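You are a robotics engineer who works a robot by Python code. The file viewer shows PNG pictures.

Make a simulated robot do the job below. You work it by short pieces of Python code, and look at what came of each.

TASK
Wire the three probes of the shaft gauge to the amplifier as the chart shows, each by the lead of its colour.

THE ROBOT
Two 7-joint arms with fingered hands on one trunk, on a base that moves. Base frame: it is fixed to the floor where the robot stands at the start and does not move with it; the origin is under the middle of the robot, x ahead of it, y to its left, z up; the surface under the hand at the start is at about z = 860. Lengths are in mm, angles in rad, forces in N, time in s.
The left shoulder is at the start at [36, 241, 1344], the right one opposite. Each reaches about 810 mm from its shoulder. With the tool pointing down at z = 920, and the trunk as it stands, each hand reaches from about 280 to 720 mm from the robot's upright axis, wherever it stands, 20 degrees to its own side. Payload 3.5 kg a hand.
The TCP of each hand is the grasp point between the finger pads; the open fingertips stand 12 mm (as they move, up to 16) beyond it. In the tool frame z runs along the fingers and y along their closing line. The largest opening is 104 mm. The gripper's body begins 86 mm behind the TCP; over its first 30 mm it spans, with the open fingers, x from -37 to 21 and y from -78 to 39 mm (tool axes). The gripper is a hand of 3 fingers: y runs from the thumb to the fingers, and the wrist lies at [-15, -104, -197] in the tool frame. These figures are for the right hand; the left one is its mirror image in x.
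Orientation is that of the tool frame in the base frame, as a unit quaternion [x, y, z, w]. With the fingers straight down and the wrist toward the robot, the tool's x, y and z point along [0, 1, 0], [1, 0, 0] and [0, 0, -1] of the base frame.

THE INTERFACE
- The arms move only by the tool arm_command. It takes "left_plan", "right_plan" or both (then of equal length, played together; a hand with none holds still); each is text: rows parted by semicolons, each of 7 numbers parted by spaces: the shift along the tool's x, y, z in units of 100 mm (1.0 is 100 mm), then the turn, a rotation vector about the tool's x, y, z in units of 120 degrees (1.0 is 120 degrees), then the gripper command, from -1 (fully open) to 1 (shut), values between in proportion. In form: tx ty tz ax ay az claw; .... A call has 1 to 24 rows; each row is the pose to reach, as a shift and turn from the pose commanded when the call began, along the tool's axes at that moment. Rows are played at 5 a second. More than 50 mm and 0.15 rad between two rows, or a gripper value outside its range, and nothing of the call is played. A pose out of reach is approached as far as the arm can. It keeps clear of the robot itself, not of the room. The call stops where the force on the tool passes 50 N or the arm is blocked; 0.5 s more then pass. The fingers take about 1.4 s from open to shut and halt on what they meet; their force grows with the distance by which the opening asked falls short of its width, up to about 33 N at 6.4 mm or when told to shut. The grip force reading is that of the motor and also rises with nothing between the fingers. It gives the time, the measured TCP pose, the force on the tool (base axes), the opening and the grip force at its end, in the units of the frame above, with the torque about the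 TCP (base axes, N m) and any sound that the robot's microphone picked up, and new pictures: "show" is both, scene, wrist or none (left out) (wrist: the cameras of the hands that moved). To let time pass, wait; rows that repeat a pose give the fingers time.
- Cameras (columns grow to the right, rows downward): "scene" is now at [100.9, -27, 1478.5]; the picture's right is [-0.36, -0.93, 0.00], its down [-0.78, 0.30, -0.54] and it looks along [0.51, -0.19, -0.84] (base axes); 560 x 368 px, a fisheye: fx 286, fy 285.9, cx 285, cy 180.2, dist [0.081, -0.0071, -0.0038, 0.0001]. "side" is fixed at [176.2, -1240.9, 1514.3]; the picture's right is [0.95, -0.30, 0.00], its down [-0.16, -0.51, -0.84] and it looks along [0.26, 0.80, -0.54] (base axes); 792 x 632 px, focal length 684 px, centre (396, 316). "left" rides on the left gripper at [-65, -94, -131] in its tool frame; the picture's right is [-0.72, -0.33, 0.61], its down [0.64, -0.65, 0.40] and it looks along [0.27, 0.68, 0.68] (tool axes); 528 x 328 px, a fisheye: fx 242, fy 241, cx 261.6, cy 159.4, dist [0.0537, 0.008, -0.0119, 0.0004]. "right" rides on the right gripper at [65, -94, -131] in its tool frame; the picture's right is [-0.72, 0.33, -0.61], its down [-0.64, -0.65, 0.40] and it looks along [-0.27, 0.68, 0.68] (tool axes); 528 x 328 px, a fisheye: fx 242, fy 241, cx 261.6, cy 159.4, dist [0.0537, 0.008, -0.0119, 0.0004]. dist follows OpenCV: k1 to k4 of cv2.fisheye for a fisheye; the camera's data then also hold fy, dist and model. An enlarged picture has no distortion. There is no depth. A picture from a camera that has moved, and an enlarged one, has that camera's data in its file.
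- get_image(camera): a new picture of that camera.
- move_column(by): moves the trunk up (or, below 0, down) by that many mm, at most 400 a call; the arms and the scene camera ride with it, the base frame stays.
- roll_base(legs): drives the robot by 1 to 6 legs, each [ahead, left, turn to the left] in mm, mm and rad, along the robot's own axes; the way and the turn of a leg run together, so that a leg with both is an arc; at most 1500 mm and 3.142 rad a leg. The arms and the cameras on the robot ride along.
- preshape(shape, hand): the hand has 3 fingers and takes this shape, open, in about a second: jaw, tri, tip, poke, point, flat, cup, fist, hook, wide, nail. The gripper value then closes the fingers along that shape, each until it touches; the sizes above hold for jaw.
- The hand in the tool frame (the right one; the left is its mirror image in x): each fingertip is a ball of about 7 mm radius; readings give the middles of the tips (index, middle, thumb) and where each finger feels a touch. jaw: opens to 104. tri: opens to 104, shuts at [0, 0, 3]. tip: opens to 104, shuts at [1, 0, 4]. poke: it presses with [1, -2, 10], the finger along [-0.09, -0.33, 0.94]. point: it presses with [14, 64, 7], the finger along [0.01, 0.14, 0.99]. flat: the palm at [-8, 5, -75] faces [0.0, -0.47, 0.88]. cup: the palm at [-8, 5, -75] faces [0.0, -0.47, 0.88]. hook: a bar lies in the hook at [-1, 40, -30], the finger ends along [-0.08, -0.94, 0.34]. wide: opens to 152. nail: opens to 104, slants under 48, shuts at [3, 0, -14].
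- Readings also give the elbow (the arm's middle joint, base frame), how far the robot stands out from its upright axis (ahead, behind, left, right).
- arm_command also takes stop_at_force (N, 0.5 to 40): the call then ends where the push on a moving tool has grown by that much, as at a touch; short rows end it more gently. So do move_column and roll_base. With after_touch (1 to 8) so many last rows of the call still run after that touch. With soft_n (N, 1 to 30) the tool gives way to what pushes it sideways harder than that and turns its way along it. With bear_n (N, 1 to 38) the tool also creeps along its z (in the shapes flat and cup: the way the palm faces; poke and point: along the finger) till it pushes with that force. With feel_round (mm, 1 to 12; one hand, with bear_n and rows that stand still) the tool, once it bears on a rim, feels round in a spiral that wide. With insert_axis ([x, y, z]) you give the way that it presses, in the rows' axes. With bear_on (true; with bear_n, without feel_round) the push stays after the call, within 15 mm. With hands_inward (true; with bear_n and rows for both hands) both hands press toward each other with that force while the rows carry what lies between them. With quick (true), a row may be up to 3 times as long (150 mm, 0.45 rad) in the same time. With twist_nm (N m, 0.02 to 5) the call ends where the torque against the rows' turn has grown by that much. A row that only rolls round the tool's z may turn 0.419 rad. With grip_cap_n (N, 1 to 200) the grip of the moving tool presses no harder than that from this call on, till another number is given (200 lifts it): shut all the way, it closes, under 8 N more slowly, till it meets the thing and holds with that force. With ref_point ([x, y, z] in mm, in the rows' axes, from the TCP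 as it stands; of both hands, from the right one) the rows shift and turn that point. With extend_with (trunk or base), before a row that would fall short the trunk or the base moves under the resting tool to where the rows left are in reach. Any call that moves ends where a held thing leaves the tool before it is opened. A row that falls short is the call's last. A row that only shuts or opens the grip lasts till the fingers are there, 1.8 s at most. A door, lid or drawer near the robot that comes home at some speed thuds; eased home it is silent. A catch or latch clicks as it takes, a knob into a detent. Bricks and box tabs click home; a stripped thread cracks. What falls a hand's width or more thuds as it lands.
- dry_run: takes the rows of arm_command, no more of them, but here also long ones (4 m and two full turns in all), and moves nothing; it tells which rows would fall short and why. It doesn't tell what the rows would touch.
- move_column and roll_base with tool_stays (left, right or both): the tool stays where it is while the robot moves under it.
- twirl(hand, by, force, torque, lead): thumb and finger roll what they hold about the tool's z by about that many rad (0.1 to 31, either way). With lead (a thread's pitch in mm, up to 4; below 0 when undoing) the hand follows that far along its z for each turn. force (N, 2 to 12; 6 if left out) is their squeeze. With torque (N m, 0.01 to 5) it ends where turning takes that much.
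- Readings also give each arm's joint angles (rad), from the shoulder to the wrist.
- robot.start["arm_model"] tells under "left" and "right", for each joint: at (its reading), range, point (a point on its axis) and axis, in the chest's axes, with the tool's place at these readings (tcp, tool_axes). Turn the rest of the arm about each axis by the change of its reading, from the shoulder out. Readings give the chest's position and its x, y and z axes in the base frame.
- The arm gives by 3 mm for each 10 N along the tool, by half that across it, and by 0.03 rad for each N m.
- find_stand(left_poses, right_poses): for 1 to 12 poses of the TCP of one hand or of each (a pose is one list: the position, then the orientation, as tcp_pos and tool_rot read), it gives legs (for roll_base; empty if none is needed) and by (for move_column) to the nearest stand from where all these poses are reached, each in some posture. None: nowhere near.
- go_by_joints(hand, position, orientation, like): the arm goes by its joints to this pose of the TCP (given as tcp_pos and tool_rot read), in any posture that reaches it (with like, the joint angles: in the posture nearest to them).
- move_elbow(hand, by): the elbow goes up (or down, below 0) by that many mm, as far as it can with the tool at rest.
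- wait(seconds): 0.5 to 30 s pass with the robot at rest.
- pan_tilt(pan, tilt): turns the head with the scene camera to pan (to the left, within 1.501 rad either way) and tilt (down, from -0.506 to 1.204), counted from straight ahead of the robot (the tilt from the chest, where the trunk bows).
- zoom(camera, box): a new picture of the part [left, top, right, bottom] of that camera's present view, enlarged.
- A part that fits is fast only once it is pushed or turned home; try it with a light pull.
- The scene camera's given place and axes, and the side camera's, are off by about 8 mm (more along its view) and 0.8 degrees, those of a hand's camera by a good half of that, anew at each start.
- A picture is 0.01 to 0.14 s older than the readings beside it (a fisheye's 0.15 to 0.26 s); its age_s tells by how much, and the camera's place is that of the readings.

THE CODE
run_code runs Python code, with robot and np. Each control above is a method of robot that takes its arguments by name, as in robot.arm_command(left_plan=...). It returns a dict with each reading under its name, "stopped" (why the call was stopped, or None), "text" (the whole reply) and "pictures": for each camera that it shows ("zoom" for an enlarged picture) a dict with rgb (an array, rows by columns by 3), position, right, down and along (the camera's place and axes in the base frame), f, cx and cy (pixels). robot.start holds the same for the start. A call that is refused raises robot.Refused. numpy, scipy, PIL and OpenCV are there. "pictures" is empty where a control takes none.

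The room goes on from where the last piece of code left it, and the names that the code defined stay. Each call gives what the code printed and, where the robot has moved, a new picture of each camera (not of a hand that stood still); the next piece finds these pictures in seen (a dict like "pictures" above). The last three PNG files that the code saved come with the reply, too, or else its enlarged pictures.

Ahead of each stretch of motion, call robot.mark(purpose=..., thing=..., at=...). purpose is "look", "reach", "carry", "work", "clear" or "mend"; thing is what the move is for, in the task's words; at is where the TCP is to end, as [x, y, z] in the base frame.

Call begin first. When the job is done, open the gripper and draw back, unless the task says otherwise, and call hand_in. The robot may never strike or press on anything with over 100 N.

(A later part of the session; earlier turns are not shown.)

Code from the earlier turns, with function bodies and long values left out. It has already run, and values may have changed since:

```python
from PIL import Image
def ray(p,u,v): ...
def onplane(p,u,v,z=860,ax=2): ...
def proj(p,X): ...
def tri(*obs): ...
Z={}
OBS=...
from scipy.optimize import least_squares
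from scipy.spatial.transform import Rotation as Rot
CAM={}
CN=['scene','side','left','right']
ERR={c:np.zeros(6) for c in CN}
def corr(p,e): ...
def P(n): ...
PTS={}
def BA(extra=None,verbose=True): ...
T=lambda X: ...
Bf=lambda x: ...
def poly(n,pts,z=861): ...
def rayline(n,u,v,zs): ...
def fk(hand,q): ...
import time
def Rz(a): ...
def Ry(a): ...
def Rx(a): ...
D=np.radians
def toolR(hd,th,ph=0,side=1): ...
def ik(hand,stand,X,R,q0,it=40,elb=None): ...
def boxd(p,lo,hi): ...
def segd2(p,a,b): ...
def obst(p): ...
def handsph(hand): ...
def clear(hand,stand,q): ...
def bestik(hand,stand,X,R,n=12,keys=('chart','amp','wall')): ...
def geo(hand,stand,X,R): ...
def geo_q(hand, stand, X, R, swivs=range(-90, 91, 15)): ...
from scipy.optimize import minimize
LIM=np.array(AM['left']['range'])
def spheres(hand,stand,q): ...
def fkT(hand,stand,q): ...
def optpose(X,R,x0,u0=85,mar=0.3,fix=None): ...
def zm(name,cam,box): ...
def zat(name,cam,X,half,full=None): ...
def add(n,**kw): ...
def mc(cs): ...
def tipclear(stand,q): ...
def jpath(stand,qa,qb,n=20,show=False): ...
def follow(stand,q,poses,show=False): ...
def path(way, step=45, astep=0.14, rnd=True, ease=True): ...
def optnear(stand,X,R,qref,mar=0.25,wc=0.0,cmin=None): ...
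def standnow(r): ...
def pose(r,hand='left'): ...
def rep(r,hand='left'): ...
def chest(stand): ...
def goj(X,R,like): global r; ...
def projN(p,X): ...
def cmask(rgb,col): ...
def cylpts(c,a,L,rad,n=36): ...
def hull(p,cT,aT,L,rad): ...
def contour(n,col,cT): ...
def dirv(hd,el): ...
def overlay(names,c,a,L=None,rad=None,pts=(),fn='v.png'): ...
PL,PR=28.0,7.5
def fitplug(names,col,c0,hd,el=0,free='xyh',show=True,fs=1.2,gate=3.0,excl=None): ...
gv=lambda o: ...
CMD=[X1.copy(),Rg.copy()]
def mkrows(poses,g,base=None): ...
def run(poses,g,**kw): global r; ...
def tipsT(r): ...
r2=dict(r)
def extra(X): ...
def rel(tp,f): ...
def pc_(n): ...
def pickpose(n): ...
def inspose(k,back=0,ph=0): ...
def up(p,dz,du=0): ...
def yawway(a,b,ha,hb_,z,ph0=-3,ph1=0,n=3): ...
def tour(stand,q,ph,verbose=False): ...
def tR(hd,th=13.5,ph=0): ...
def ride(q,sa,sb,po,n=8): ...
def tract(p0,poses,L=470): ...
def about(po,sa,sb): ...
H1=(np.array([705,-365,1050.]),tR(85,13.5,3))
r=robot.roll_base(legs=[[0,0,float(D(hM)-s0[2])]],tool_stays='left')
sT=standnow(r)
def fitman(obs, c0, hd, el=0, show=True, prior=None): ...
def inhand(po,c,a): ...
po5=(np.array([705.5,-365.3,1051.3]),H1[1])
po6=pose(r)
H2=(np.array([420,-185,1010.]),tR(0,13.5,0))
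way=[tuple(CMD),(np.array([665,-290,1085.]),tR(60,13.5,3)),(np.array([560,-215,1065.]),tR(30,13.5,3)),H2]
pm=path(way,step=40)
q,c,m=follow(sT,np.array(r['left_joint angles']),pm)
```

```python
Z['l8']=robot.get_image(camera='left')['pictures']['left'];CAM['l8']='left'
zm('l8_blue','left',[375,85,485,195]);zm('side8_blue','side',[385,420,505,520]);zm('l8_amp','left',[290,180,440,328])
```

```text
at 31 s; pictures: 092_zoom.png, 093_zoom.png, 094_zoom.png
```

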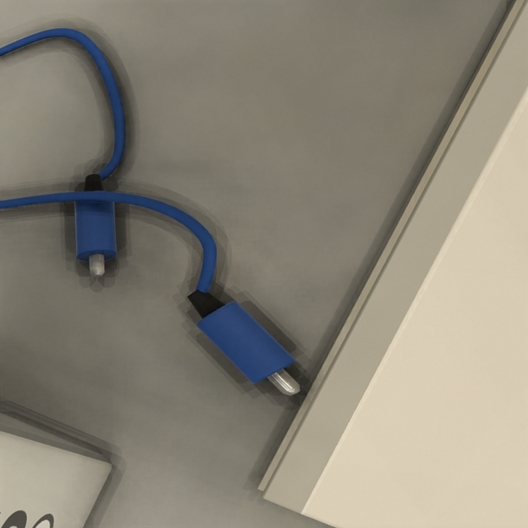

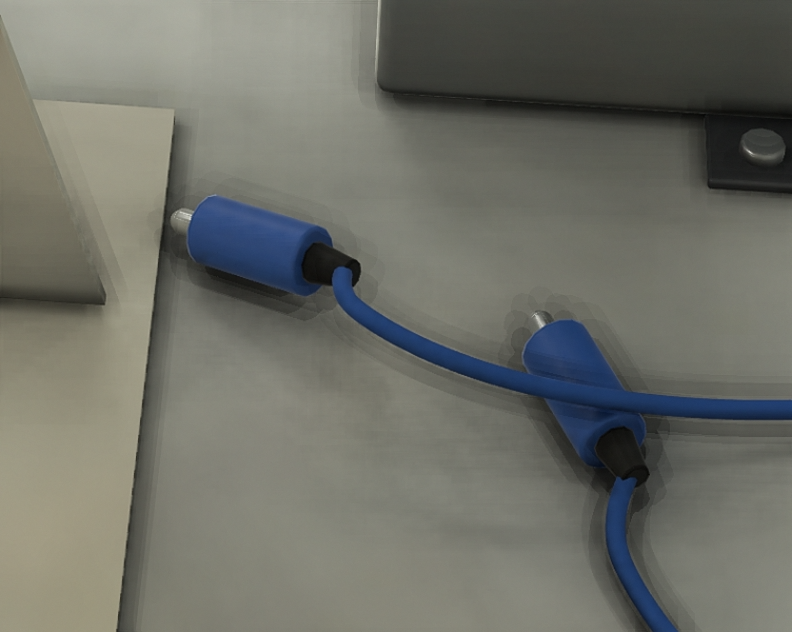

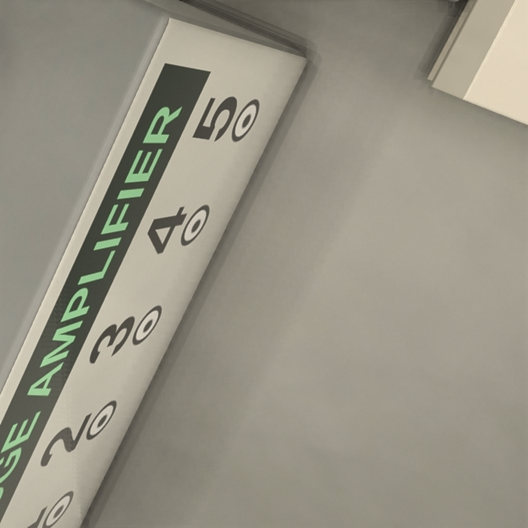

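```python
add('l8_amp',s5=(245.5,120.5),s4=(195,224.5),s3=(147.5,324.5),s2=(101,420),s1=(58.5,508.5),ampBFR=(305,56,3),ampTFR=(168,19,3))
add('l8_blue',chartBL=(259,489,3),chartTL=(264,497,3))
add('side8_blue',tabR=(762,143),chartBL=(174,109,2))
BA(extra,False);print({c:(ERR[c][:3].round(1).tolist(),np.degrees(ERR[c][3:]).round(2).tolist()) for c in CN})
for k in('s1','s3','s4','s5','A','C','chartBL','chartTL','ampBFR'): print(k,T(PTS[k]),[np.round(proj(P(o[0]),PTS[k])-o[1:3],1).tolist() for o in OBS[k]])
for a,b in(((297,392),(172,217)),((194,297),(354,272)),((97,276),(537,315)),((92,177),(639,476))):
    X,res=tri((P('l8_blue'),*a),(P('side8_blue'),*b));print(T(X),res)
print('gusset',T(onplane(P('side8_blue'),105,303,863)),T(onplane(P('side8_blue'),0,15,-401,1) if False else onplane(P('side8_blue'),174,109,863)))
o,d=ray(P('side_chart'),311,175);o=T(o);d=T(d);print('gusset top',o+d*(-405-o[1])/d[1])
```

```text
{'scene': ([8.4, 2.5, 13.7], [0.89, 0.49, 0.16]), 'side': ([1.7, 2.5, 2.2], [0.34, 0.21, 0.04]), 'left': ([2.3, -3.0, -1.4], [0.08, -0.01, 0.08]), 'right': ([2.8, -1.7, 7.4], [-0.05, 0.25, -0.28])}
s1 [650.56 -85.21 903.22] [[0.1, -0.1], [0.7, 0.7], [-1.1, -0.5], [0.5, 0.7], [-0.1, 0.5]]
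s3 [ 649.87 -197.2   903.15] [[-0.4, 0.1], [0.9, 0.2], [0.5, 0.2], [-0.3, 0.4], [-0.1, 0.4]]
s4 [ 649.67 -253.73  903.19] [[-0.4, 0.1], [0.7, -0.0], [-0.3, 0.1], [0.4, 0.1]]
s5 [ 649.24 -309.82  903.23] [[-0.7, 0.2], [0.4, -0.4], [-0.1, 0.3], [0.6, -0.3]]
A [649.36 302.67 905.85] [[-0.2, -0.0], [-0.1, 0.1], [-0.0, 0.3]]
C [648.67  82.88 905.8 ] [[0.3, 0.3], [0.0, -0.2], [0.0, -0.4]]
chartBL [ 604.55 -357.33  862.49] [[0.3, 3.1], [-0.5, -1.5], [0.4, 0.7], [0.9, 1.9], [1.3, 0.6]]
chartTL [ 564.19 -358.08 1123.82] [[1.8, -0.9], [0.9, 1.8], [0.4, -0.2], [-0.1, 1.6]]
ampBFR [ 649.56 -345.56  861.95] [[-1.0, -0.4], [0.9, 0.1], [-0.6, 0.8], [-0.8, -2.9], [3.0, 2.6]]
[ 606.8  -394.7   866.11] [0.5, 0.5]
[ 645.51 -417.47  875.36] [0.1, 0.1]
[ 683.76 -418.52  867.61] [0.3, 0.3]
[ 703.61 -461.08  867.48] [0.2, 0.2]
gusset [ 593.98 -418.29  863.  ] [ 604.29 -357.72  863.  ]
gusset top [ 544.71 -405.   1020.7 ]
at 31 s; pictures: none, as the robot has not moved
```

```python
def obst(p):
    uz=p[:,[0,2]]
    d1=np.hypot(segd2(uz,(410,860),(563,1124)),np.maximum(0,np.maximum(p[:,1]+355,-662-p[:,1])))-3
    d2=np.hypot(segd2(uz,(530,1050),(594,862)),np.maximum(0,np.maximum(p[:,1]+412,-605-p[:,1])))-2
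    return {'chart':np.minimum(d1,d2),'amp':boxd(p,(648,-346,800),(817,-46,1008)),'wall':895-p[:,0],
            'gauge':np.minimum(boxd(p,(648,45,800),(715,345,950)),boxd(p,(735,30,800),(860,360,1060))),'table':boxd(p,(243,-836,800),(895,570,861))}
def optpose2(X,R,q0,stand,mar=0.25):
    def eq(x):
        xx,RR,_=fkT('left',stand,x[:7]);return np.r_[(xx-X)/200,Rot.from_matrix(R@RR.T).as_rotvec()]
    def ine(x):
        c,r_,_=spheres('left',stand,x[:7]);return np.r_[(obst(c)['chart']-r_)[:3],(obst(c)['chart']-r_)[13:]]/100-x[7]
    s=minimize(lambda x:-x[7],np.r_[q0,0],method='SLSQP',bounds=[(lo+mar,hi-mar) for lo,hi in LIM]+[(-1,2)],constraints=[{'type':'eq','fun':eq},{'type':'ineq','fun':ine}],options=dict(maxiter=80))
    return s.x,s.success
bc=np.array([627.5,-406.9,871.5]);hb1=149.5
for h in(-55,-62,-70,-76):
    s_=(sT[0],sT[1],D(h),0)
    for th in(25,35,45,52):
        R=tR(hb1,th,0);X=bc-R@[-1,0,4]
        x,ok=optpose2(X,R,[1.3,1.2,-2.2,1.4,0.9,-1.3,2.4],s_)
        print(h,th,ok,round(x[7]*100),x[:7],fkT('left',s_,x[:7])[2][[3,5]].round().tolist(),clear('left',s_,x[:7]) if ok else '')
```

```text
-55 25 True 16 [ 1.4   0.91 -2.32  1.42  1.51 -1.41  2.45] [[601.0, -366.0, 1283.0], [635.0, -533.0, 1061.0]] {'chart': 16, 'amp': 27, 'wall': 194, 'gauge': 412, 'table': 160}
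-55 35 True 25 [ 1.35  0.81 -2.32  1.2   1.67 -1.49  2.2 ] [[594.0, -392.0, 1267.0], [663.0, -549.0, 1045.0]] {'chart': 25, 'amp': 29, 'wall': 181, 'gauge': 414, 'table': 144}
-55 45 True 18 [ 1.25  0.68 -2.32  0.91  1.81 -1.6   1.94] [[577.0, -420.0, 1239.0], [687.0, -563.0, 1025.0]] {'chart': 18, 'amp': 32, 'wall': 168, 'gauge': 416, 'table': 124}
-55 52 True -6 [ 1.14  0.56 -2.32  0.6   1.88 -1.71  1.71] [[554.0, -443.0, 1207.0], [703.0, -572.0, 1008.0]] {'chart': -6, 'amp': 34, 'wall': 152, 'gauge': 417, 'table': 107}
-62 25 True 21 [ 1.38  1.1  -2.32  1.53  1.47 -1.38  2.5 ] [[616.0, -373.0, 1290.0], [635.0, -533.0, 1061.0]] {'chart': 21, 'amp': 27, 'wall': 194, 'gauge': 412, 'table': 160}
-62 35 True 34 [ 1.33  1.   -2.32  1.33  1.64 -1.44  2.26] [[611.0, -399.0, 1276.0], [663.0, -549.0, 1045.0]] {'chart': 29, 'amp': 29, 'wall': 181, 'gauge': 414, 'table': 144}
-62 45 True 33 [ 1.25  0.88 -2.32  1.08  1.8  -1.54  2.01] [[600.0, -427.0, 1253.0], [687.0, -563.0, 1025.0]] {'chart': 31, 'amp': 32, 'wall': 168, 'gauge': 416, 'table': 124}
-62 52 True 21 [ 1.17  0.78 -2.32  0.85  1.88 -1.63  1.82] [[585.0, -447.0, 1229.0], [703.0, -572.0, 1008.0]] {'chart': 21, 'amp': 34, 'wall': 152, 'gauge': 417, 'table': 107}
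-70 25 True 25 [ 1.34  1.3  -2.32  1.63  1.42 -1.33  2.54] [[626.0, -385.0, 1298.0], [635.0, -533.0, 1061.0]] {'chart': 25, 'amp': 27, 'wall': 194, 'gauge': 412, 'table': 160}
-70 35 True 40 [ 1.3   1.2  -2.32  1.44  1.61 -1.38  2.3 ] [[624.0, -412.0, 1286.0], [663.0, -549.0, 1045.0]] {'chart': 29, 'amp': 29, 'wall': 181, 'gauge': 414, 'table': 144}
-70 45 True 44 [ 1.22  1.09 -2.32  1.21  1.78 -1.46  2.06] [[616.0, -440.0, 1266.0], [687.0, -563.0, 1025.0]] {'chart': 31, 'amp': 32, 'wall': 168, 'gauge': 416, 'table': 124}
-70 52 True 38 [ 1.15  0.99 -2.32  1.02  1.89 -1.54  1.88] [[606.0, -460.0, 1246.0], [703.0, -572.0, 1008.0]] {'chart': 32, 'amp': 34, 'wall': 152, 'gauge': 417, 'table': 107}
-76 25 True 26 [ 1.28  1.44 -2.32  1.68  1.4  -1.27  2.56] [[631.0, -399.0, 1307.0], [635.0, -533.0, 1061.0]] {'chart': 26, 'amp': 27, 'wall': 194, 'gauge': 412, 'table': 160}
-76 35 True 43 [ 1.25  1.34 -2.32  1.5   1.6  -1.32  2.32] [[630.0, -426.0, 1295.0], [663.0, -549.0, 1045.0]] {'chart': 29, 'amp': 29, 'wall': 181, 'gauge': 414, 'table': 144}
-76 45 True 50 [ 1.18  1.22 -2.32  1.28  1.79 -1.4   2.08] [[624.0, -455.0, 1275.0], [687.0, -563.0, 1025.0]] {'chart': 31, 'amp': 32, 'wall': 168, 'gauge': 416, 'table': 124}
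-76 52 True 46 [ 1.11  1.13 -2.32  1.11  1.91 -1.47  1.9 ] [[616.0, -475.0, 1256.0], [703.0, -572.0, 1008.0]] {'chart': 32, 'amp': 34, 'wall': 152, 'gauge': 417, 'table': 107}
at 31 s; pictures: none, as the robot has not moved
```

```python
sT=standnow(r);q=np.array(r['left_joint angles']);po=pose(r)
s1_=(sT[0],sT[1],D(-35),sT[3]);sB2=(sT[0],sT[1],D(-68),sT[3])
print(mc([clear('left',(sT[0],sT[1],h,0),q) for h in np.linspace(sT[2],s1_[2],8)]));po1=about(po,sT,s1_);print(po1[0])
for k in range(1,4):
    sa=tuple(np.array(s1_)+(np.array(sB2)-np.array(s1_))*(k-1)/3);sb=tuple(np.array(s1_)+(np.array(sB2)-np.array(s1_))*k/3);q=ride(q,sa,sb,po1)
Rg=tR(hb1,38,0);Xg=bc-Rg@[-1,0,4]
x,ok=optpose2(Xg,Rg,[1.3,1.2,-2.2,1.4,1.6,-1.3,2.3],sB2);qg=x[:7];print(ok,x[7],qg)
for off in([40,-30,70],[50,-40,110],[60,-50,150]):
    X1=Xg+off;q1,ok=optnear(sB2,X1,Rg,qg,mar=0.25);print(off,ok,q1,jpath(sB2,q,q1,30),jpath(sB2,q1,qg)[0])
pp=path([po1,(np.array([740,-460,1060.]),tR(110,25)),(Xg+[50,-40,110],Rg),(Xg+[12,-10,35],Rg)]);print(follow(sB2,q,pp+[(Xg,Rg)],True))
```

```text
{'chart': 46, 'amp': 84, 'wall': 169, 'gauge': 313, 'table': 377}
[ 691.14 -454.37 1075.2 ]
ride True [ 1.35  1.42 -1.52  2.1   0.81 -1.19  0.91] [ 547. -151. 1325.] {'chart': 43, 'amp': 123, 'wall': 167, 'gauge': 317, 'table': 375}
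ride True [ 1.31  1.76 -1.56  2.24  0.79 -1.11  0.97] [ 547. -157. 1352.] {'chart': 43, 'amp': 123, 'wall': 167, 'gauge': 339, 'table': 375}
ride True [ 1.28  2.11 -1.65  2.33  0.76 -0.98  1.  ] [ 532. -171. 1383.] {'chart': 43, 'amp': 123, 'wall': 167, 'gauge': 376, 'table': 375}
True 0.41302921102841456 [ 1.3   1.13 -2.32  1.36  1.67 -1.43  2.23]
[40, -30, 70] True [ 1.49  1.2  -2.29  1.34  1.64 -1.64  2.13] ({'chart': 22, 'amp': 52, 'wall': 138, 'gauge': 361, 'table': 209}, {'chart': 60, 'amp': 49, 'wall': 170, 'gauge': 429, 'table': 54}) {'chart': 30, 'amp': 30, 'wall': 138, 'gauge': 415, 'table': 139}
[50, -40, 110] True [ 1.62  1.24 -2.3   1.38  1.62 -1.76  2.11] ({'chart': 25, 'amp': 60, 'wall': 128, 'gauge': 359, 'table': 248}, {'chart': 75, 'amp': 57, 'wall': 170, 'gauge': 436, 'table': 78}) {'chart': 30, 'amp': 30, 'wall': 128, 'gauge': 415, 'table': 139}
[60, -50, 150] False [ 1.67  1.32 -2.32  1.52  1.59 -1.76  2.17] ({'chart': 23, 'amp': 50, 'wall': 148, 'gauge': 358, 'table': 251}, {'chart': 60, 'amp': 48, 'wall': 170, 'gauge': 430, 'table': 81}) {'chart': 30, 'amp': 30, 'wall': 148, 'gauge': 415, 'table': 139}
True [ 694. -455. 1074.] [ 1.29  2.08 -1.65  2.33  0.75 -1.06  1.07] 41 124 [ 539. -177. 1379.]
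True [ 701. -455. 1072.] [ 1.3   2.   -1.64  2.3   0.74 -1.2   1.19] 38 126 [ 554. -192. 1372.]
True [ 707. -456. 1070.] [ 1.31  1.93 -1.63  2.26  0.75 -1.33  1.3 ] 38 129 [ 568. -209. 1365.]
True [ 714. -457. 1068.] [ 1.31  1.85 -1.63  2.21  0.78 -1.45  1.39] 42 131 [ 581. -226. 1358.]
True [ 720. -458. 1066.] [ 1.32  1.78 -1.62  2.14  0.81 -1.56  1.48] 51 133 [ 592. -244. 1351.]
True [ 726. -458. 1064.] [ 1.32  1.71 -1.62  2.06  0.85 -1.66  1.56] 65 130 [ 601. -263. 1345.]
True [ 730. -459. 1060.] [ 1.32  1.64 -1.62  1.98  0.89 -1.74  1.65] 79 125 [ 608. -280. 1339.]
True [ 731. -459. 1055.] [ 1.32  1.58 -1.63  1.9   0.94 -1.81  1.74] 94 120 [ 614. -298. 1334.]
True [ 727. -458. 1046.] [ 1.31  1.52 -1.63  1.8   1.02 -1.85  1.8 ] 105 111 [ 619. -315. 1328.]
True [ 718. -456. 1033.] [ 1.29  1.46 -1.65  1.71  1.11 -1.88  1.88] 104 100 [ 622. -331. 1321.]
True [ 707. -453. 1019.] [ 1.27  1.41 -1.66  1.62  1.2  -1.9   1.95] 103 90 [ 624. -345. 1314.]
True [ 695. -451. 1005.] [ 1.24  1.36 -1.67  1.52  1.3  -1.91  2.02] 103 80 [ 624. -357. 1306.]
True [ 685. -448.  991.] [ 1.2   1.32 -1.68  1.42  1.39 -1.91  2.07] 101 72 [ 624. -368. 1298.]
True [ 669. -440.  965.] [ 1.13  1.29 -1.7   1.39  1.45 -1.85  2.13] 86 62 [ 623. -372. 1289.]
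True [ 650. -425.  929.] [ 1.05  1.27 -1.73  1.41  1.46 -1.75  2.19] 63 48 [ 621. -372. 1277.]
True [ 641. -418.  910.] [ 1.01  1.26 -1.75  1.41  1.46 -1.69  2.21] 52 40 [ 619. -373. 1270.]
True [ 629. -408.  875.] [ 0.94  1.2  -1.77  1.36  1.47 -1.6   2.23] 30 30 [ 615. -381. 1254.]
(array([ 0.94,  1.2 , -1.77,  1.36,  1.47, -1.6 ,  2.23]), {'chart': 30, 'amp': 30, 'wall': 120, 'gauge': 366, 'table': 139}, np.float64(0.09))
at 31 s; pictures: none, as the robot has not moved
```

```python
robot.mark(purpose='mend',thing='dropped blue plug',at=Bf(Xg).round().tolist())
r=robot.roll_base(legs=[[0,0,float(D(-33)-sT[2])]]);rep(r)
r=robot.roll_base(legs=[[0,0,float(D(-68)-standnow(r)[2])]],tool_stays='left');rep(r)
r=robot.preshape(shape='tip',hand='left');rep(r);sB2=standnow(r);print(sB2,np.degrees(sB2[2]));CMD[:]=pose(r)
zat('side9','side',pose(r)[0]+[0,0,40],90)
```

```text
t 32.6 stopped None X [ 689.7 -432.7 1075.7] F [ 0.6 -0.1  0. ] tq [-0.02  0.    0.  ] open 0.2 grip 15.0
   q [1.388, 1.1, -1.515, 1.93, 0.824, -1.216, 0.836] elbow [ 526. -135. 1309.] tips [[-8.0, 3.8, 5.1], [11.3, 2.2, 3.0], [0.6, -1.7, 1.9]]
t 38.1 stopped None X [ 690.3 -430.  1074.4] F [ 0.3 -0.5  0.2] tq [ 0.   -0.03  0.04] open 0.2 grip 15.2
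   q [1.264, 2.175, -1.665, 2.349, 0.745, -0.948, 1.021] elbow [ 517. -155. 1388.] tips [[-5.8, 3.8, 4.1], [11.3, 2.2, 3.0], [0.8, -0.9, 2.0]]
t 39.1 stopped None X [ 690.3 -430.1 1074.4] F [-0.5 -0.3  0.5] tq [ 0.02 -0.02  0.  ] open 93.4 grip 0.0
   q [1.264, 2.175, -1.665, 2.349, 0.745, -0.948, 1.021] elbow [ 517. -155. 1388.] tips [[-2.5, 55.9, 3.2], [8.8, -4.4, -46.0], [1.2, -56.2, 2.6]]
(np.float64(91.41060039387912), np.float64(-441.69047095860077), np.float64(-1.1850510980203104), -3.2999999999999545) -67.89842642390781
at 39 s; pictures: scene, right, left, side, 099_zoom.png
```

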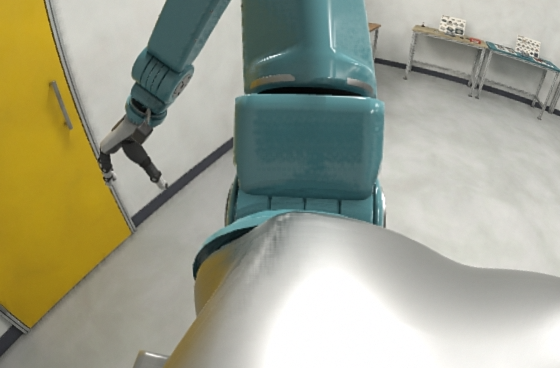

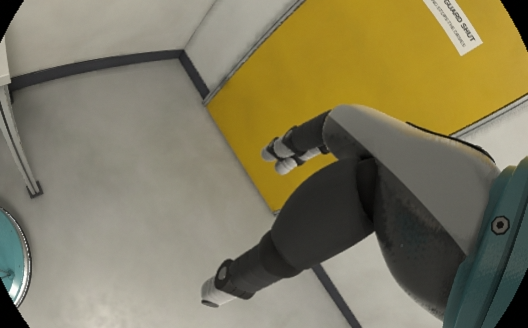

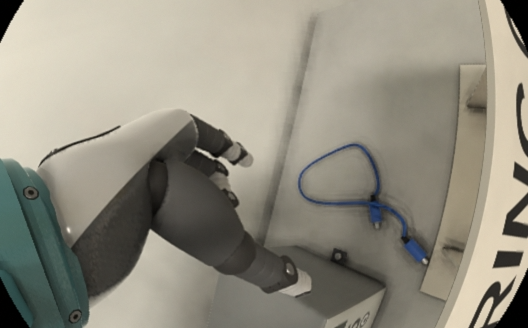

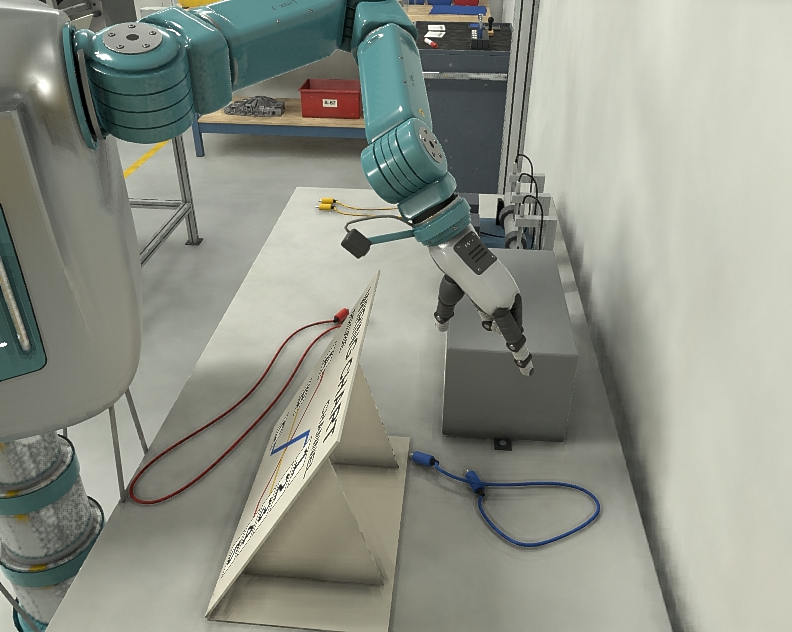

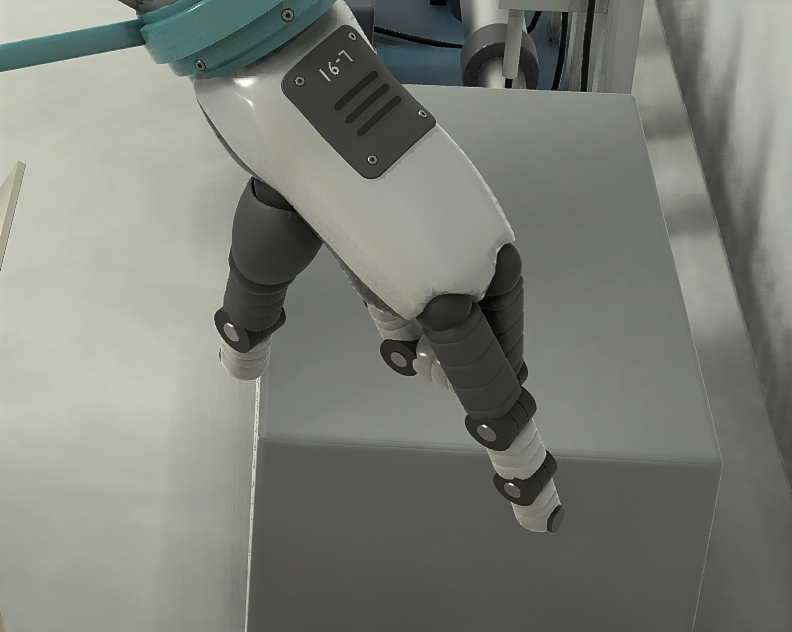

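```python
def handsph(hand):
    m=1 if hand=='left' else -1
    s=[(15,-104,-197,46),(15,-88,-175,37),(15,-71,-153,36),(10,-50,-122,30),(8,-25,-100,26),(6,0,-82,22),(0,-48,-85,18),(0,-40,-55,14),(0,-30,-22,10),(11,22,-50,11),(-6,22,-55,11),(11,5,-38,10),(-3,36,-25,10),(-65,-94,-131,22),(-45,-85,-145,20)]
    s=np.array(s,float);s[:,0]*=m;return s
q=np.array(r['left_joint angles'])
Xa=Xg+[8,-5,30]
pp=path([tuple(CMD),(np.array([738,-450,1030.]),tR(105,22)),(Xg+[55,-35,85],tR(138,34)),(Xa,Rg)],step=35);q2,c,m=follow(sB2,q,pp);print(q2,c,m,len(pp),[mc([tipclear(sB2,follow(sB2,q,pp[:i+1])[0]) for i in range(len(pp))])])
print(follow(sB2,q2,[(Xg,Rg)]))
if c['chart']>25 and m>0.08:
    run(pp,gv(27))
    zat('l10_blue','left',bc+[0,0,10],55);zat('side10_blue','side',bc+[0,0,15],55)
    overlay(['l10_blue','side10_blue'],np.array([625.5,-405.7,870.6]),dirv(D(149.5),D(-11)),pts=tipsT(r))
```

```text
[ 1.05  1.25 -1.81  1.42  1.48 -1.67  2.23] {'chart': 29, 'amp': 35, 'wall': 118, 'gauge': 360, 'table': 169} 0.17 15 [{'chart': 30, 'amp': 32, 'wall': 132, 'gauge': 418, 'table': 30}]
(array([ 0.99,  1.19, -1.83,  1.36,  1.49, -1.59,  2.24]), {'chart': 28, 'amp': 30, 'wall': 178, 'gauge': 412, 'table': 139}, np.float64(0.42))
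t 44.7 stopped None X [ 634.7 -412.8  904.8] F [-0.1 -0.2 -0.5] tq [-0.02  0.01  0.02] open 26.1 grip 0.0
   q [1.03, 1.246, -1.792, 1.419, 1.477, -1.67, 2.229] elbow [ 620. -374. 1271.] tips [[-0.2, 20.4, 3.2], [8.5, -4.5, -46.7], [0.5, -21.9, 3.5]]
   > left joints allow a turn about the tool's z of: [3.316, -1.047]
   err [-2.27 -0.06 -0.47] [0.16 0.21 0.11]
at 45 s; pictures: scene, left, side, v.png
```

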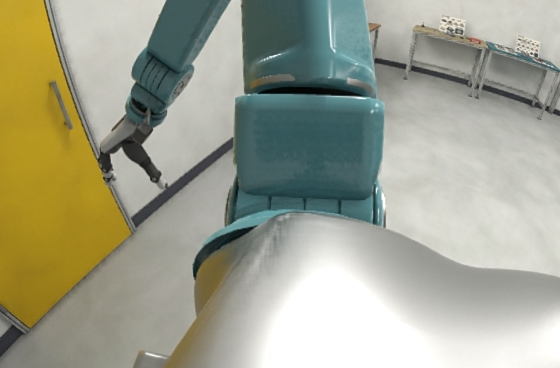

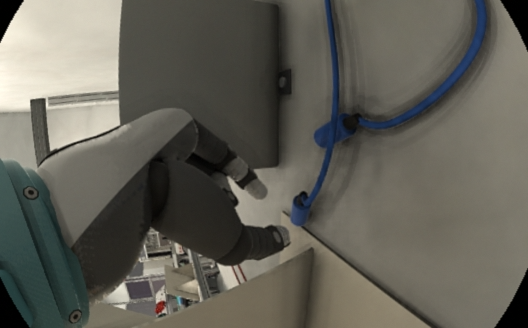

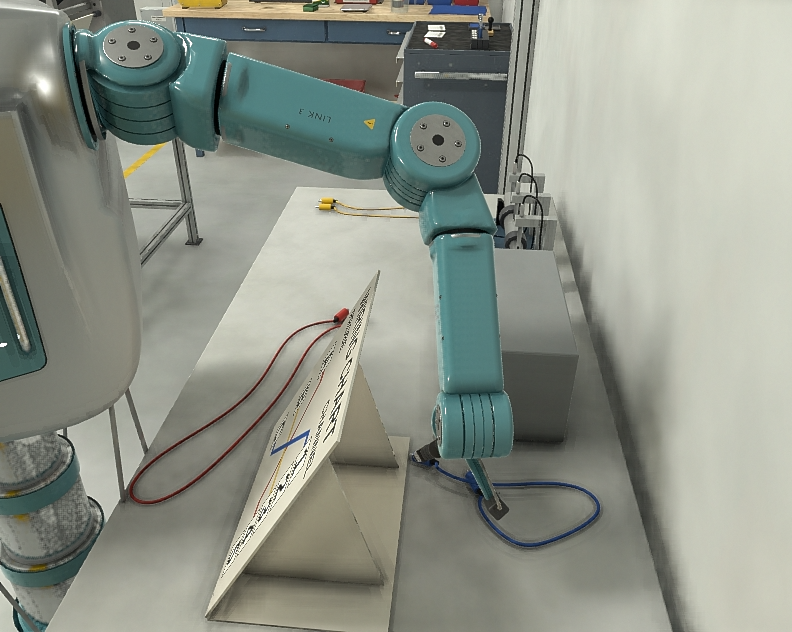

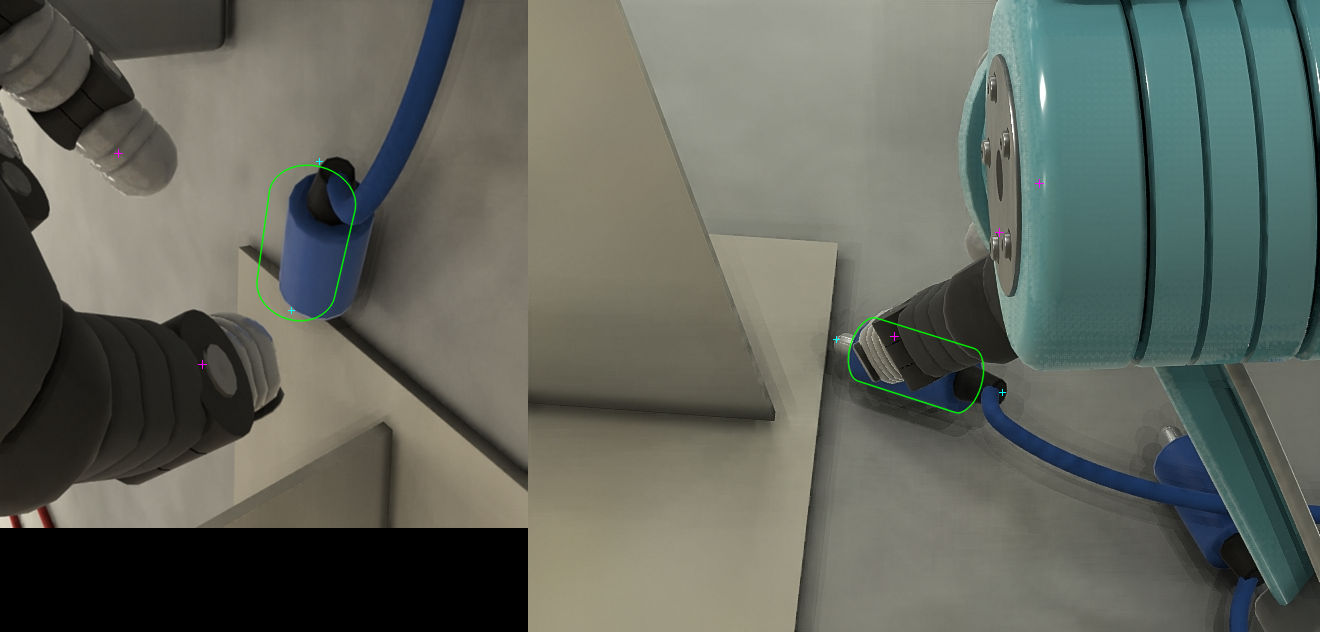

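```python
r10=dict(r)
zm('l10_amp','left',[230,0,370,180]);zat('l10_tip','left',tipsT(r)[0],24)
Image.fromarray(np.hstack([Z['l10_amp']['rgb'],Z['l10_tip']['rgb']])).save('v.png')
print(proj(P('l10_tip'),Bf(tipsT(r)[0])))
```

```text
[268.86 257.68]
at 45 s; pictures: v.png
```

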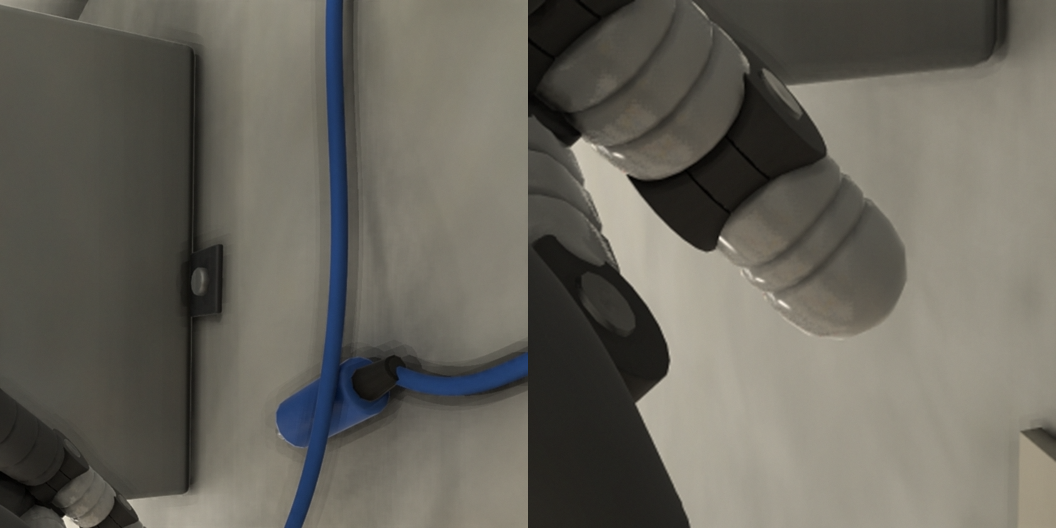

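```python
from scipy.sparse import lil_matrix
STD={};GRP={};SOFF={};GOFF={};SPOS={'B':Bf([89,-442,0]),'T':Bf([89,-447,0]),'B2':Bf([91,-442,0])};GPOS={}
for n in Z:
    if CAM[n]=='left':
        k=n.split('_')[0]
        GRP[n]='l0' if k in('l','S0left') else k
        s={'l1':'B','l2':'B','l3':'B','l4':'B','l5':'B','l6':'T','l7':'T','l8':'T','l10':'B2'}.get(k)
        if s: STD[n]=s
def tcp_of(p):
    R=np.array([p['right'],p['down'],p['along']]).T;return p['position']+R@np.array([2.1,32.9,170.5])
def moved(p,t,rv,c):
    Rr=Rot.from_rotvec(rv).as_matrix();q=dict(p);q['position']=c+Rr@(p['position']-c)+t
    for k in('right','down','along'): q[k]=Rr@p[k]
    return q
def Pg(n,E,S,G):
    p=corr(Z[n],E[CAM[n]])
    if n in GRP and GRP[n] in G: g=G[GRP[n]];p=moved(p,g[:3],g[3:],tcp_of(Z[n]))
    if n in STD and STD[n] in S: s=S[STD[n]];p=moved(p,np.array([s[0],s[1],0]),np.array([0,0,s[2]]),SPOS[STD[n]])
    return p
def P(n): return Pg(n,ERR,SOFF,GOFF)      # world-consistent
def Pr(n): return corr(Z[n],ERR[CAM[n]])   # consistent with the robot's own readings at that moment
for k in('tipI','tipM'): OBS.pop(k,None)
# fingertip observations: (picture, reading, finger, u, v, sigma px, shape key)
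TIPO=[('l2_tips',r2,0,315,268,3,'jaw'),('l2_tips',r2,1,180,362,3,'jaw'),('side2_tips',r2,0,463,346,4,'jaw'),('side2_tips',r2,1,442,256,4,'jaw'),('l10_tip',r10,0,310,268,3,'tip')]
TIPG={'side2_tips':('l2','B')}
TOFF={}
def extraW(X):
    out=[]
    for g in (['A','B','C'],['s1','s2','s3','s4','s5'],['ampTFL','ampTFR','ampTBL','ampTBR'],['screwFR','screwFL'],['tabL','tabR'],['red1end','red2end','yel1end','yel2end','blu1end','blu2end']):
        z=np.array([X[k][2] for k in g]); out+=list((z-z.mean())/0.3)
    out+=[(X['blu1end'][2]-867.9)/0.6]
    return out
def BA(show=()):
    names=[k for k in OBS if len(OBS[k])>=2];used=sorted({o[0] for k in names for o in OBS[k]}|{t[0] for t in TIPO})
    sts=sorted({STD[n] for n in used if n in STD});grs=sorted({GRP[n] for n in used if n in GRP});shp=sorted({t[6] for t in TIPO})
    sig={'scene':[5,5,8,.009,.009,.009],'side':[5,5,8,.009,.009,.009],'left':[3,3,4.5,.005,.005,.005],'right':[3,3,4.5,.005,.005,.005]}
    ss=np.array([1.5,1.5,.002]);sg=np.array([.4,.4,.4,.002,.002,.002]);nP=24+3*len(sts)+6*len(grs)+3*len(shp)
    t0=np.array([0,-2,0.5]);ts=np.array([.5,1.3,1.5])
    ob={n:[(i,o) for i,k in enumerate(names) for o in OBS[k] if o[0]==n] for n in used}
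    def unpack(x):
        E={c:x[6*i:6*i+6]*sig[c] for i,c in enumerate(CN)};j=24
        S={s:x[j+3*i:j+3*i+3]*ss for i,s in enumerate(sts)};j+=3*len(sts)
        G={g:x[j+6*i:j+6*i+6]*sg for i,g in enumerate(grs)};j+=6*len(grs)
        TT={s:t0+x[j+3*i:j+3*i+3]*ts for i,s in enumerate(shp)}
        return E,S,G,TT,x[nP:].reshape(-1,3)
    cache={}
    def res(x):
        E,S,G,TT,X=unpack(x);key=x[:nP].tobytes()
        if key not in cache:
            if len(cache)>3: cache.clear()
            PP={n:Pg(n,E,S,G) for n in used};tr=[]
            for n,rr,fi,u,v,s,sh in TIPO:
                Rq=Rot.from_quat(rr['left_tool_rot']).as_matrix();tc=np.array(rr['left_tcp_pos']);Y=tc+Rq@(np.array(rr['left_fingertips'][fi])+TT[sh])
                if CAM[n]=='left': p=corr(Z[n],E['left'])
                else:
                    p=PP[n];g,s_=TIPG[n]
                    if g in G: Y=tc+Rot.from_rotvec(G[g][3:]).apply(Y-tc)+G[g][:3]
                    if s_ in S and CAM[n]=='side': Y=SPOS[s_]+Rz(S[s_][2])@(Y-SPOS[s_])+[S[s_][0],S[s_][1],0]
                    if CAM[n]!='side': p=corr(Z[n],E[CAM[n]])
                tr+=list((proj(p,Y)-[u,v])/s)
            cache[key]=(PP,tr)
        PP,tr=cache[key];out=[x[:nP],tr]
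        for n in used:
            if ob[n]:
                idx=[i for i,o in ob[n]];uv=np.array([o[1:3] for i,o in ob[n]],float);s=np.array([o[3] if len(o)>3 else 1.2 for i,o in ob[n]])
                out.append(((projN(PP[n],X[idx])-uv)/s[:,None]).ravel())
        out.append(extraW(dict(zip(names,X))))
        return np.concatenate(out)
    X0=np.array([PTS[k] if k in PTS else tri(*[(P(o[0]),o[1],o[2]) for o in OBS[k]])[0] for k in names])
    x0=np.r_[np.concatenate([ERR[c]/sig[c] for c in CN]),np.concatenate([SOFF.get(s,np.zeros(3))/ss for s in sts]),np.concatenate([GOFF.get(g,np.zeros(6))/sg for g in grs]),np.zeros(3*len(shp)),X0.ravel()]
    s=least_squares(res,x0,loss='soft_l1',f_scale=2.0,max_nfev=15)
    E,S,G,TT,X=unpack(s.x);ERR.update(E);SOFF.update(S);GOFF.update(G);TOFF.update(TT);PTS.update(zip(names,X))
    print('cost',round(s.cost,1),'n',len(s.fun),{c:(ERR[c][:3].round(1).tolist(),np.degrees(ERR[c][3:]).round(2).tolist()) for c in CN})
    print('stands',{k:(T([v[0],v[1],0])[:2].round(1).tolist(),round(float(np.degrees(v[2])),2)) for k,v in S.items()},'tips',{k:v.round(1).tolist() for k,v in TT.items()},'tipres',np.round(s.fun[nP:nP+2*len(TIPO)],1))
    print('groups',{k:(T(v[:3]).round(1).tolist(),np.degrees(T(v[3:])).round(2).tolist()) for k,v in G.items()})
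    for k in show: print(k,T(PTS[k]).round(1),[np.round(proj(P(o[0]),PTS[k])-o[1:3],1).tolist() for o in OBS[k]])
add('l10_amp',tabR=(197.5,281,2),blu2endb=(396,366,3));add('l8_blue',blu2endb=(92,177,3));add('side8_blue',blu2endb=(639,476,2))
add('l10_blue',chartBL=(240,247,2),gusset=(386,423,2),b1end=(339,172,2));add('side8_blue',gusset=(105,303,2),b1end=(354,272,2),b1tip=(172,217,2));add('side10_blue',gusset=(247,419,2),chartBL=(309,243,2))
add('l8_blue',b1end=(194,297,3),b1tip=(297,392,3))
t0=time.time();BA(('s1','s4','A','C','tabR','chartBL','gusset','b1end','b1tip','blu2endb'));print(time.time()-t0)
```

```text
cost 53.8 n 372 {'scene': ([8.3, 2.5, 13.1], [0.91, 0.42, 0.13]), 'side': ([0.8, 0.8, 0.3], [0.29, 0.27, -0.01]), 'left': ([-0.1, -3.2, -1.0], [0.02, 0.08, 0.02]), 'right': ([2.1, -2.4, 7.7], [0.0, 0.28, -0.28])}
stands {'B': ([0.2, -1.3], -0.01), 'B2': ([1.1, 0.6], 0.07), 'T': ([-2.0, 0.7], -0.0)} tips {'jaw': [0.9, -3.1, -0.6], 'tip': [-0.5, -1.1, 1.6]} tipres [-0.2 -1.5  1.2  0.4 -0.2 -0.1 -0.3 -0.7 -0.4  0.4]
groups {'l0': ([0.0, 0.1, -0.1], [0.01, -0.05, -0.05]), 'l1': ([-0.4, 0.0, -0.1], [-0.01, 0.12, 0.09]), 'l10': ([0.1, 0.0, 0.4], [0.02, -0.01, 0.04]), 'l2': ([0.4, -0.1, -0.1], [-0.01, -0.01, -0.01]), 'l8': ([-0.1, 0.0, -0.0], [-0.02, -0.03, -0.07])}
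s1 [649.9 -84.2 904.7] [[0.3, -0.2], [0.1, 0.1], [-0.4, -0.1], [0.7, 0.7], [-0.3, 0.0]]
s4 [ 649.  -252.4  904.7] [[-0.2, 0.0], [0.3, -0.0], [0.0, 0.3], [0.2, -0.0]]
A [649.9 304.4 905.7] [[-0.3, 0.0], [0.0, 0.3], [0.2, 0.2]]
C [649.3  84.3 905.7] [[0.1, 0.3], [0.2, 0.1], [0.3, -0.5]]
tabR [ 733.4 -358.   864.3] [[0.8, 2.0], [-0.0, 0.2], [0.8, -0.8], [0.7, -0.0], [-0.2, -1.1]]
chartBL [ 604.7 -356.2  862. ] [[-0.5, 0.6], [-1.4, 0.2], [0.1, 1.0], [-1.1, 0.6], [0.5, 1.3], [-2.4, 1.5], [0.6, 0.9]]
gusset [ 594.1 -414.8  860.7] [[2.3, 0.7], [0.7, -1.4], [0.1, -1.2]]
b1end [ 645.4 -416.7  874.7] [[-1.7, -1.3], [-1.7, 2.3], [0.0, -0.4]]
b1tip [ 606.6 -393.6  865.6] [[0.2, -0.0], [0.5, 0.1]]
blu2endb [ 703.9 -460.3  867.3] [[-0.3, -0.5], [-0.4, -0.1], [-0.3, 0.2]]
5.865579128265381
at 45 s; pictures: none, as the robot has not moved
```

```python
c0=(T(PTS['b1end'])+T(PTS['b1tip']))/2
fb=fitplug(['l10_blue','side8_blue'],'blue',c0,D(149.3),D(-11.5),free='xyzhe',excl={'l10_blue':lambda u,v:(v>225)|(u<310),'side8_blue':lambda u,v:u<325})
def toread(Xw,n):
    # world point -> frame of the robot's readings at picture n
    a,b=P(n),Pr(n);Ra=np.array([a['right'],a['down'],a['along']]);Rb=np.array([b['right'],b['down'],b['along']])
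    return T(b['position']+Rb.T@(Ra@(Bf(Xw)-a['position'])))
bcr=toread(fb[:3],'l10_blue');print(bcr)
```

```text
fit [625.59, -403.42, 868.44] hd,el [145.7 -14.5] L,r [28.0, 7.5] med 0.99 579
[ 624.44 -404.67  868.06]
at 45 s; pictures: v.png
```

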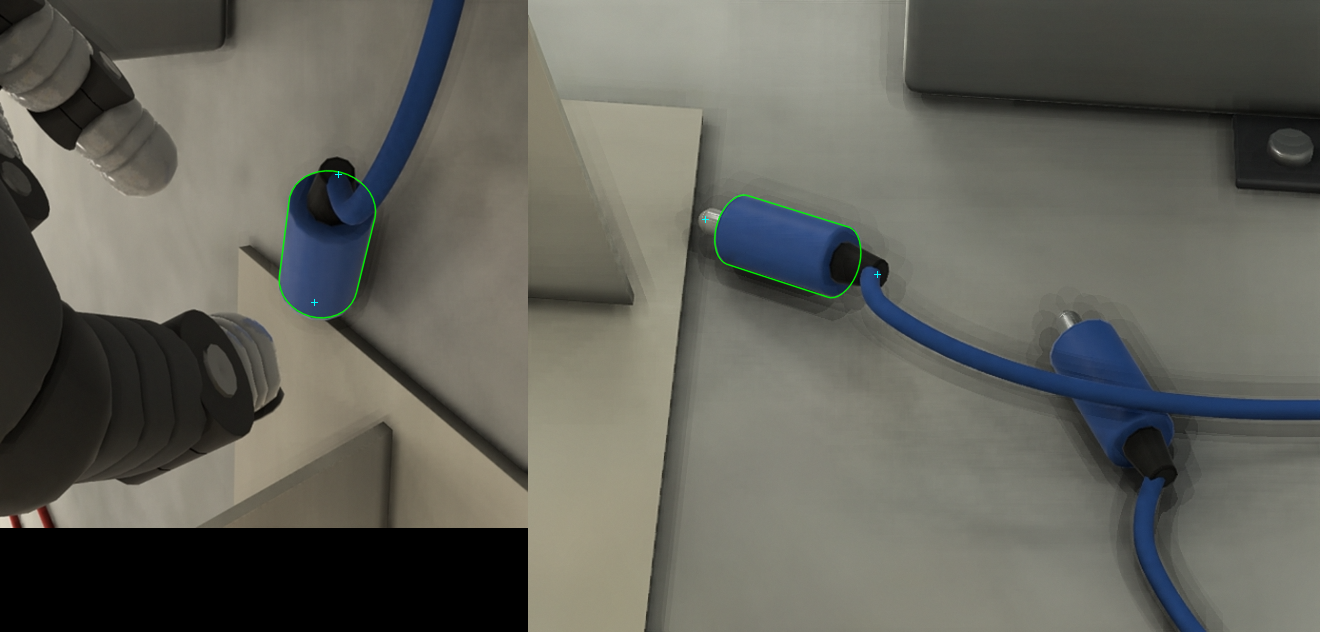

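```python
Rg=tR(148,38,0);pin=np.array([626.9,-407.2,869.8]);Xg=pin-Rg@[0,-0.7,4.9];print(Xg)
CMD[:]=[pose(r)[0],CMD[1]]
a=CMD[0];pp=[(a+(Xg+[0,0,9]-a)*t+[0,0,0],Rg) for t in(.2,.45,.7,.88,1)]+[(Xg+[0,0,z],Rg) for z in(5,2.5,1,0,-1,-2,-3,-4)]
run(pp,gv(27),stop_at_force=2.0);print(tipsT(r));print('pinch centre',pose(r)[0]+pose(r)[1]@[0,-0.7,4.9])
zat('l11_blue','left',bc+[0,0,0],45)
Pw=P;P=Pr;overlay(['l11_blue'],np.array([624.4,-405.6,869.1]),dirv(D(148),D(-12.5)),pts=tipsT(r));P=Pw
```

```text
[ 629.83 -408.2   873.66]
t 48.2 stopped stopped in row 13 (left hand): the force on the tool changed by as much as was asked; the commanded pose now lies on the row's line, as far along as the tool got X [ 631.2 -410.5  872.1] F [-0.3 -0.1  0.1] tq [-0.    0.03  0.  ] open 26.1 grip 0.0
   q [0.958, 1.178, -1.801, 1.337, 1.464, -1.592, 2.211] elbow [ 615. -386. 1249.] tips [[-0.2, 20.4, 3.2], [8.5, -4.5, -46.7], [0.5, -21.9, 3.5]]
   > left_touch: [-, -, [-2.8, -25.6, 11.7]]
   > left joints allow a turn about the tool's z of: [1.745, -0.873]
   > stopped in row 13 (left hand): the force on the tool changed by as much as was asked; the commanded pose now lies on the row's line, as far along as the tool got
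   err [ 1.36 -2.27  2.44] [0.04 0.19 0.39]
[[ 640.33 -392.15  869.44]
 [ 647.75 -425.89  914.07]
 [ 617.53 -427.78  869.68]]
pinch centre [ 628.24 -409.48  868.25]
at 48 s; pictures: scene, left, side, v.png
```

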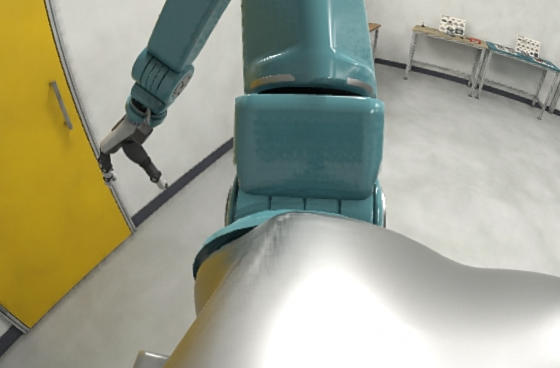

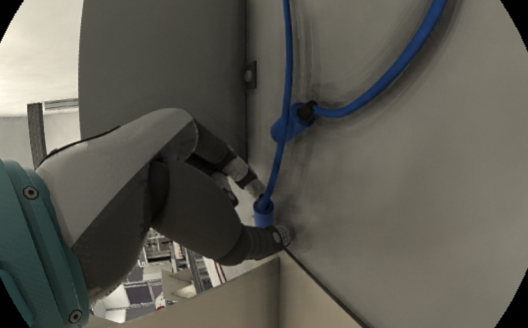

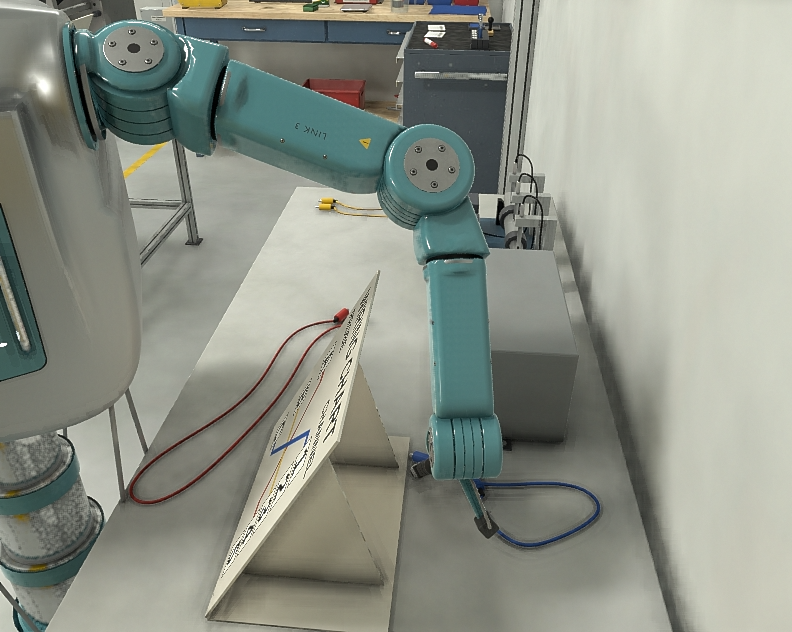

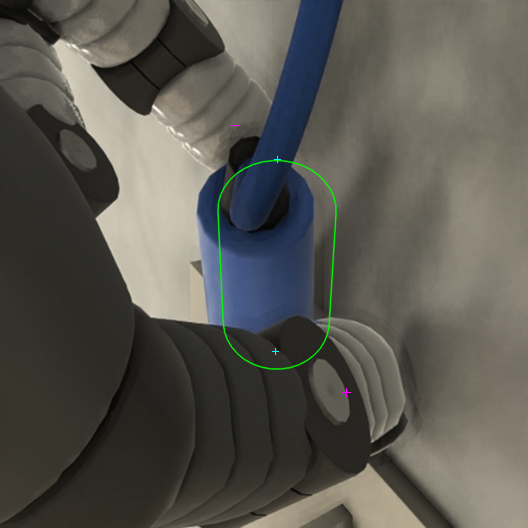

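```python
GRP['l11_blue']='l11';STD['l11_blue']='B2'
zat('side11_blue','side',bc+[0,0,0],40)
P=Pr
f=fitplug(['l11_blue'],'blue',np.array([625,-406,871.5]),D(148),D(-12.5),free='xyz',excl={'l11_blue':lambda u,v:(v<305)&((u<225)|(u>300))},show=False)
P=Pw
f=fitplug(['l11_blue','side8_blue','l8_blue'],'blue',np.array([625.5,-405,871]),D(148),D(-12.5),free='xyzhe',excl={'l11_blue':lambda u,v:(v<305)&((u<225)|(u>300)),'side8_blue':lambda u,v:u<325,'l8_blue':lambda u,v:v>300})
print(toread(f[:3],'l11_blue'))
overlay(['l11_blue','side11_blue'],f[:3],dirv(f[3],f[4]),pts=tipsT(r)+[1.1,1,0],fn='v2.png')
```

```text
fit [619.89, -390.78, 865.58] hd,el [148.  -12.5] L,r [28.0, 7.5] med 0.68 257
fit [625.84, -405.75, 871.17] hd,el [145.  -15.9] L,r [28.0, 7.5] med 0.82 617
[ 624.76 -406.95  871.17]
at 48 s; pictures: v.png, v2.png
```

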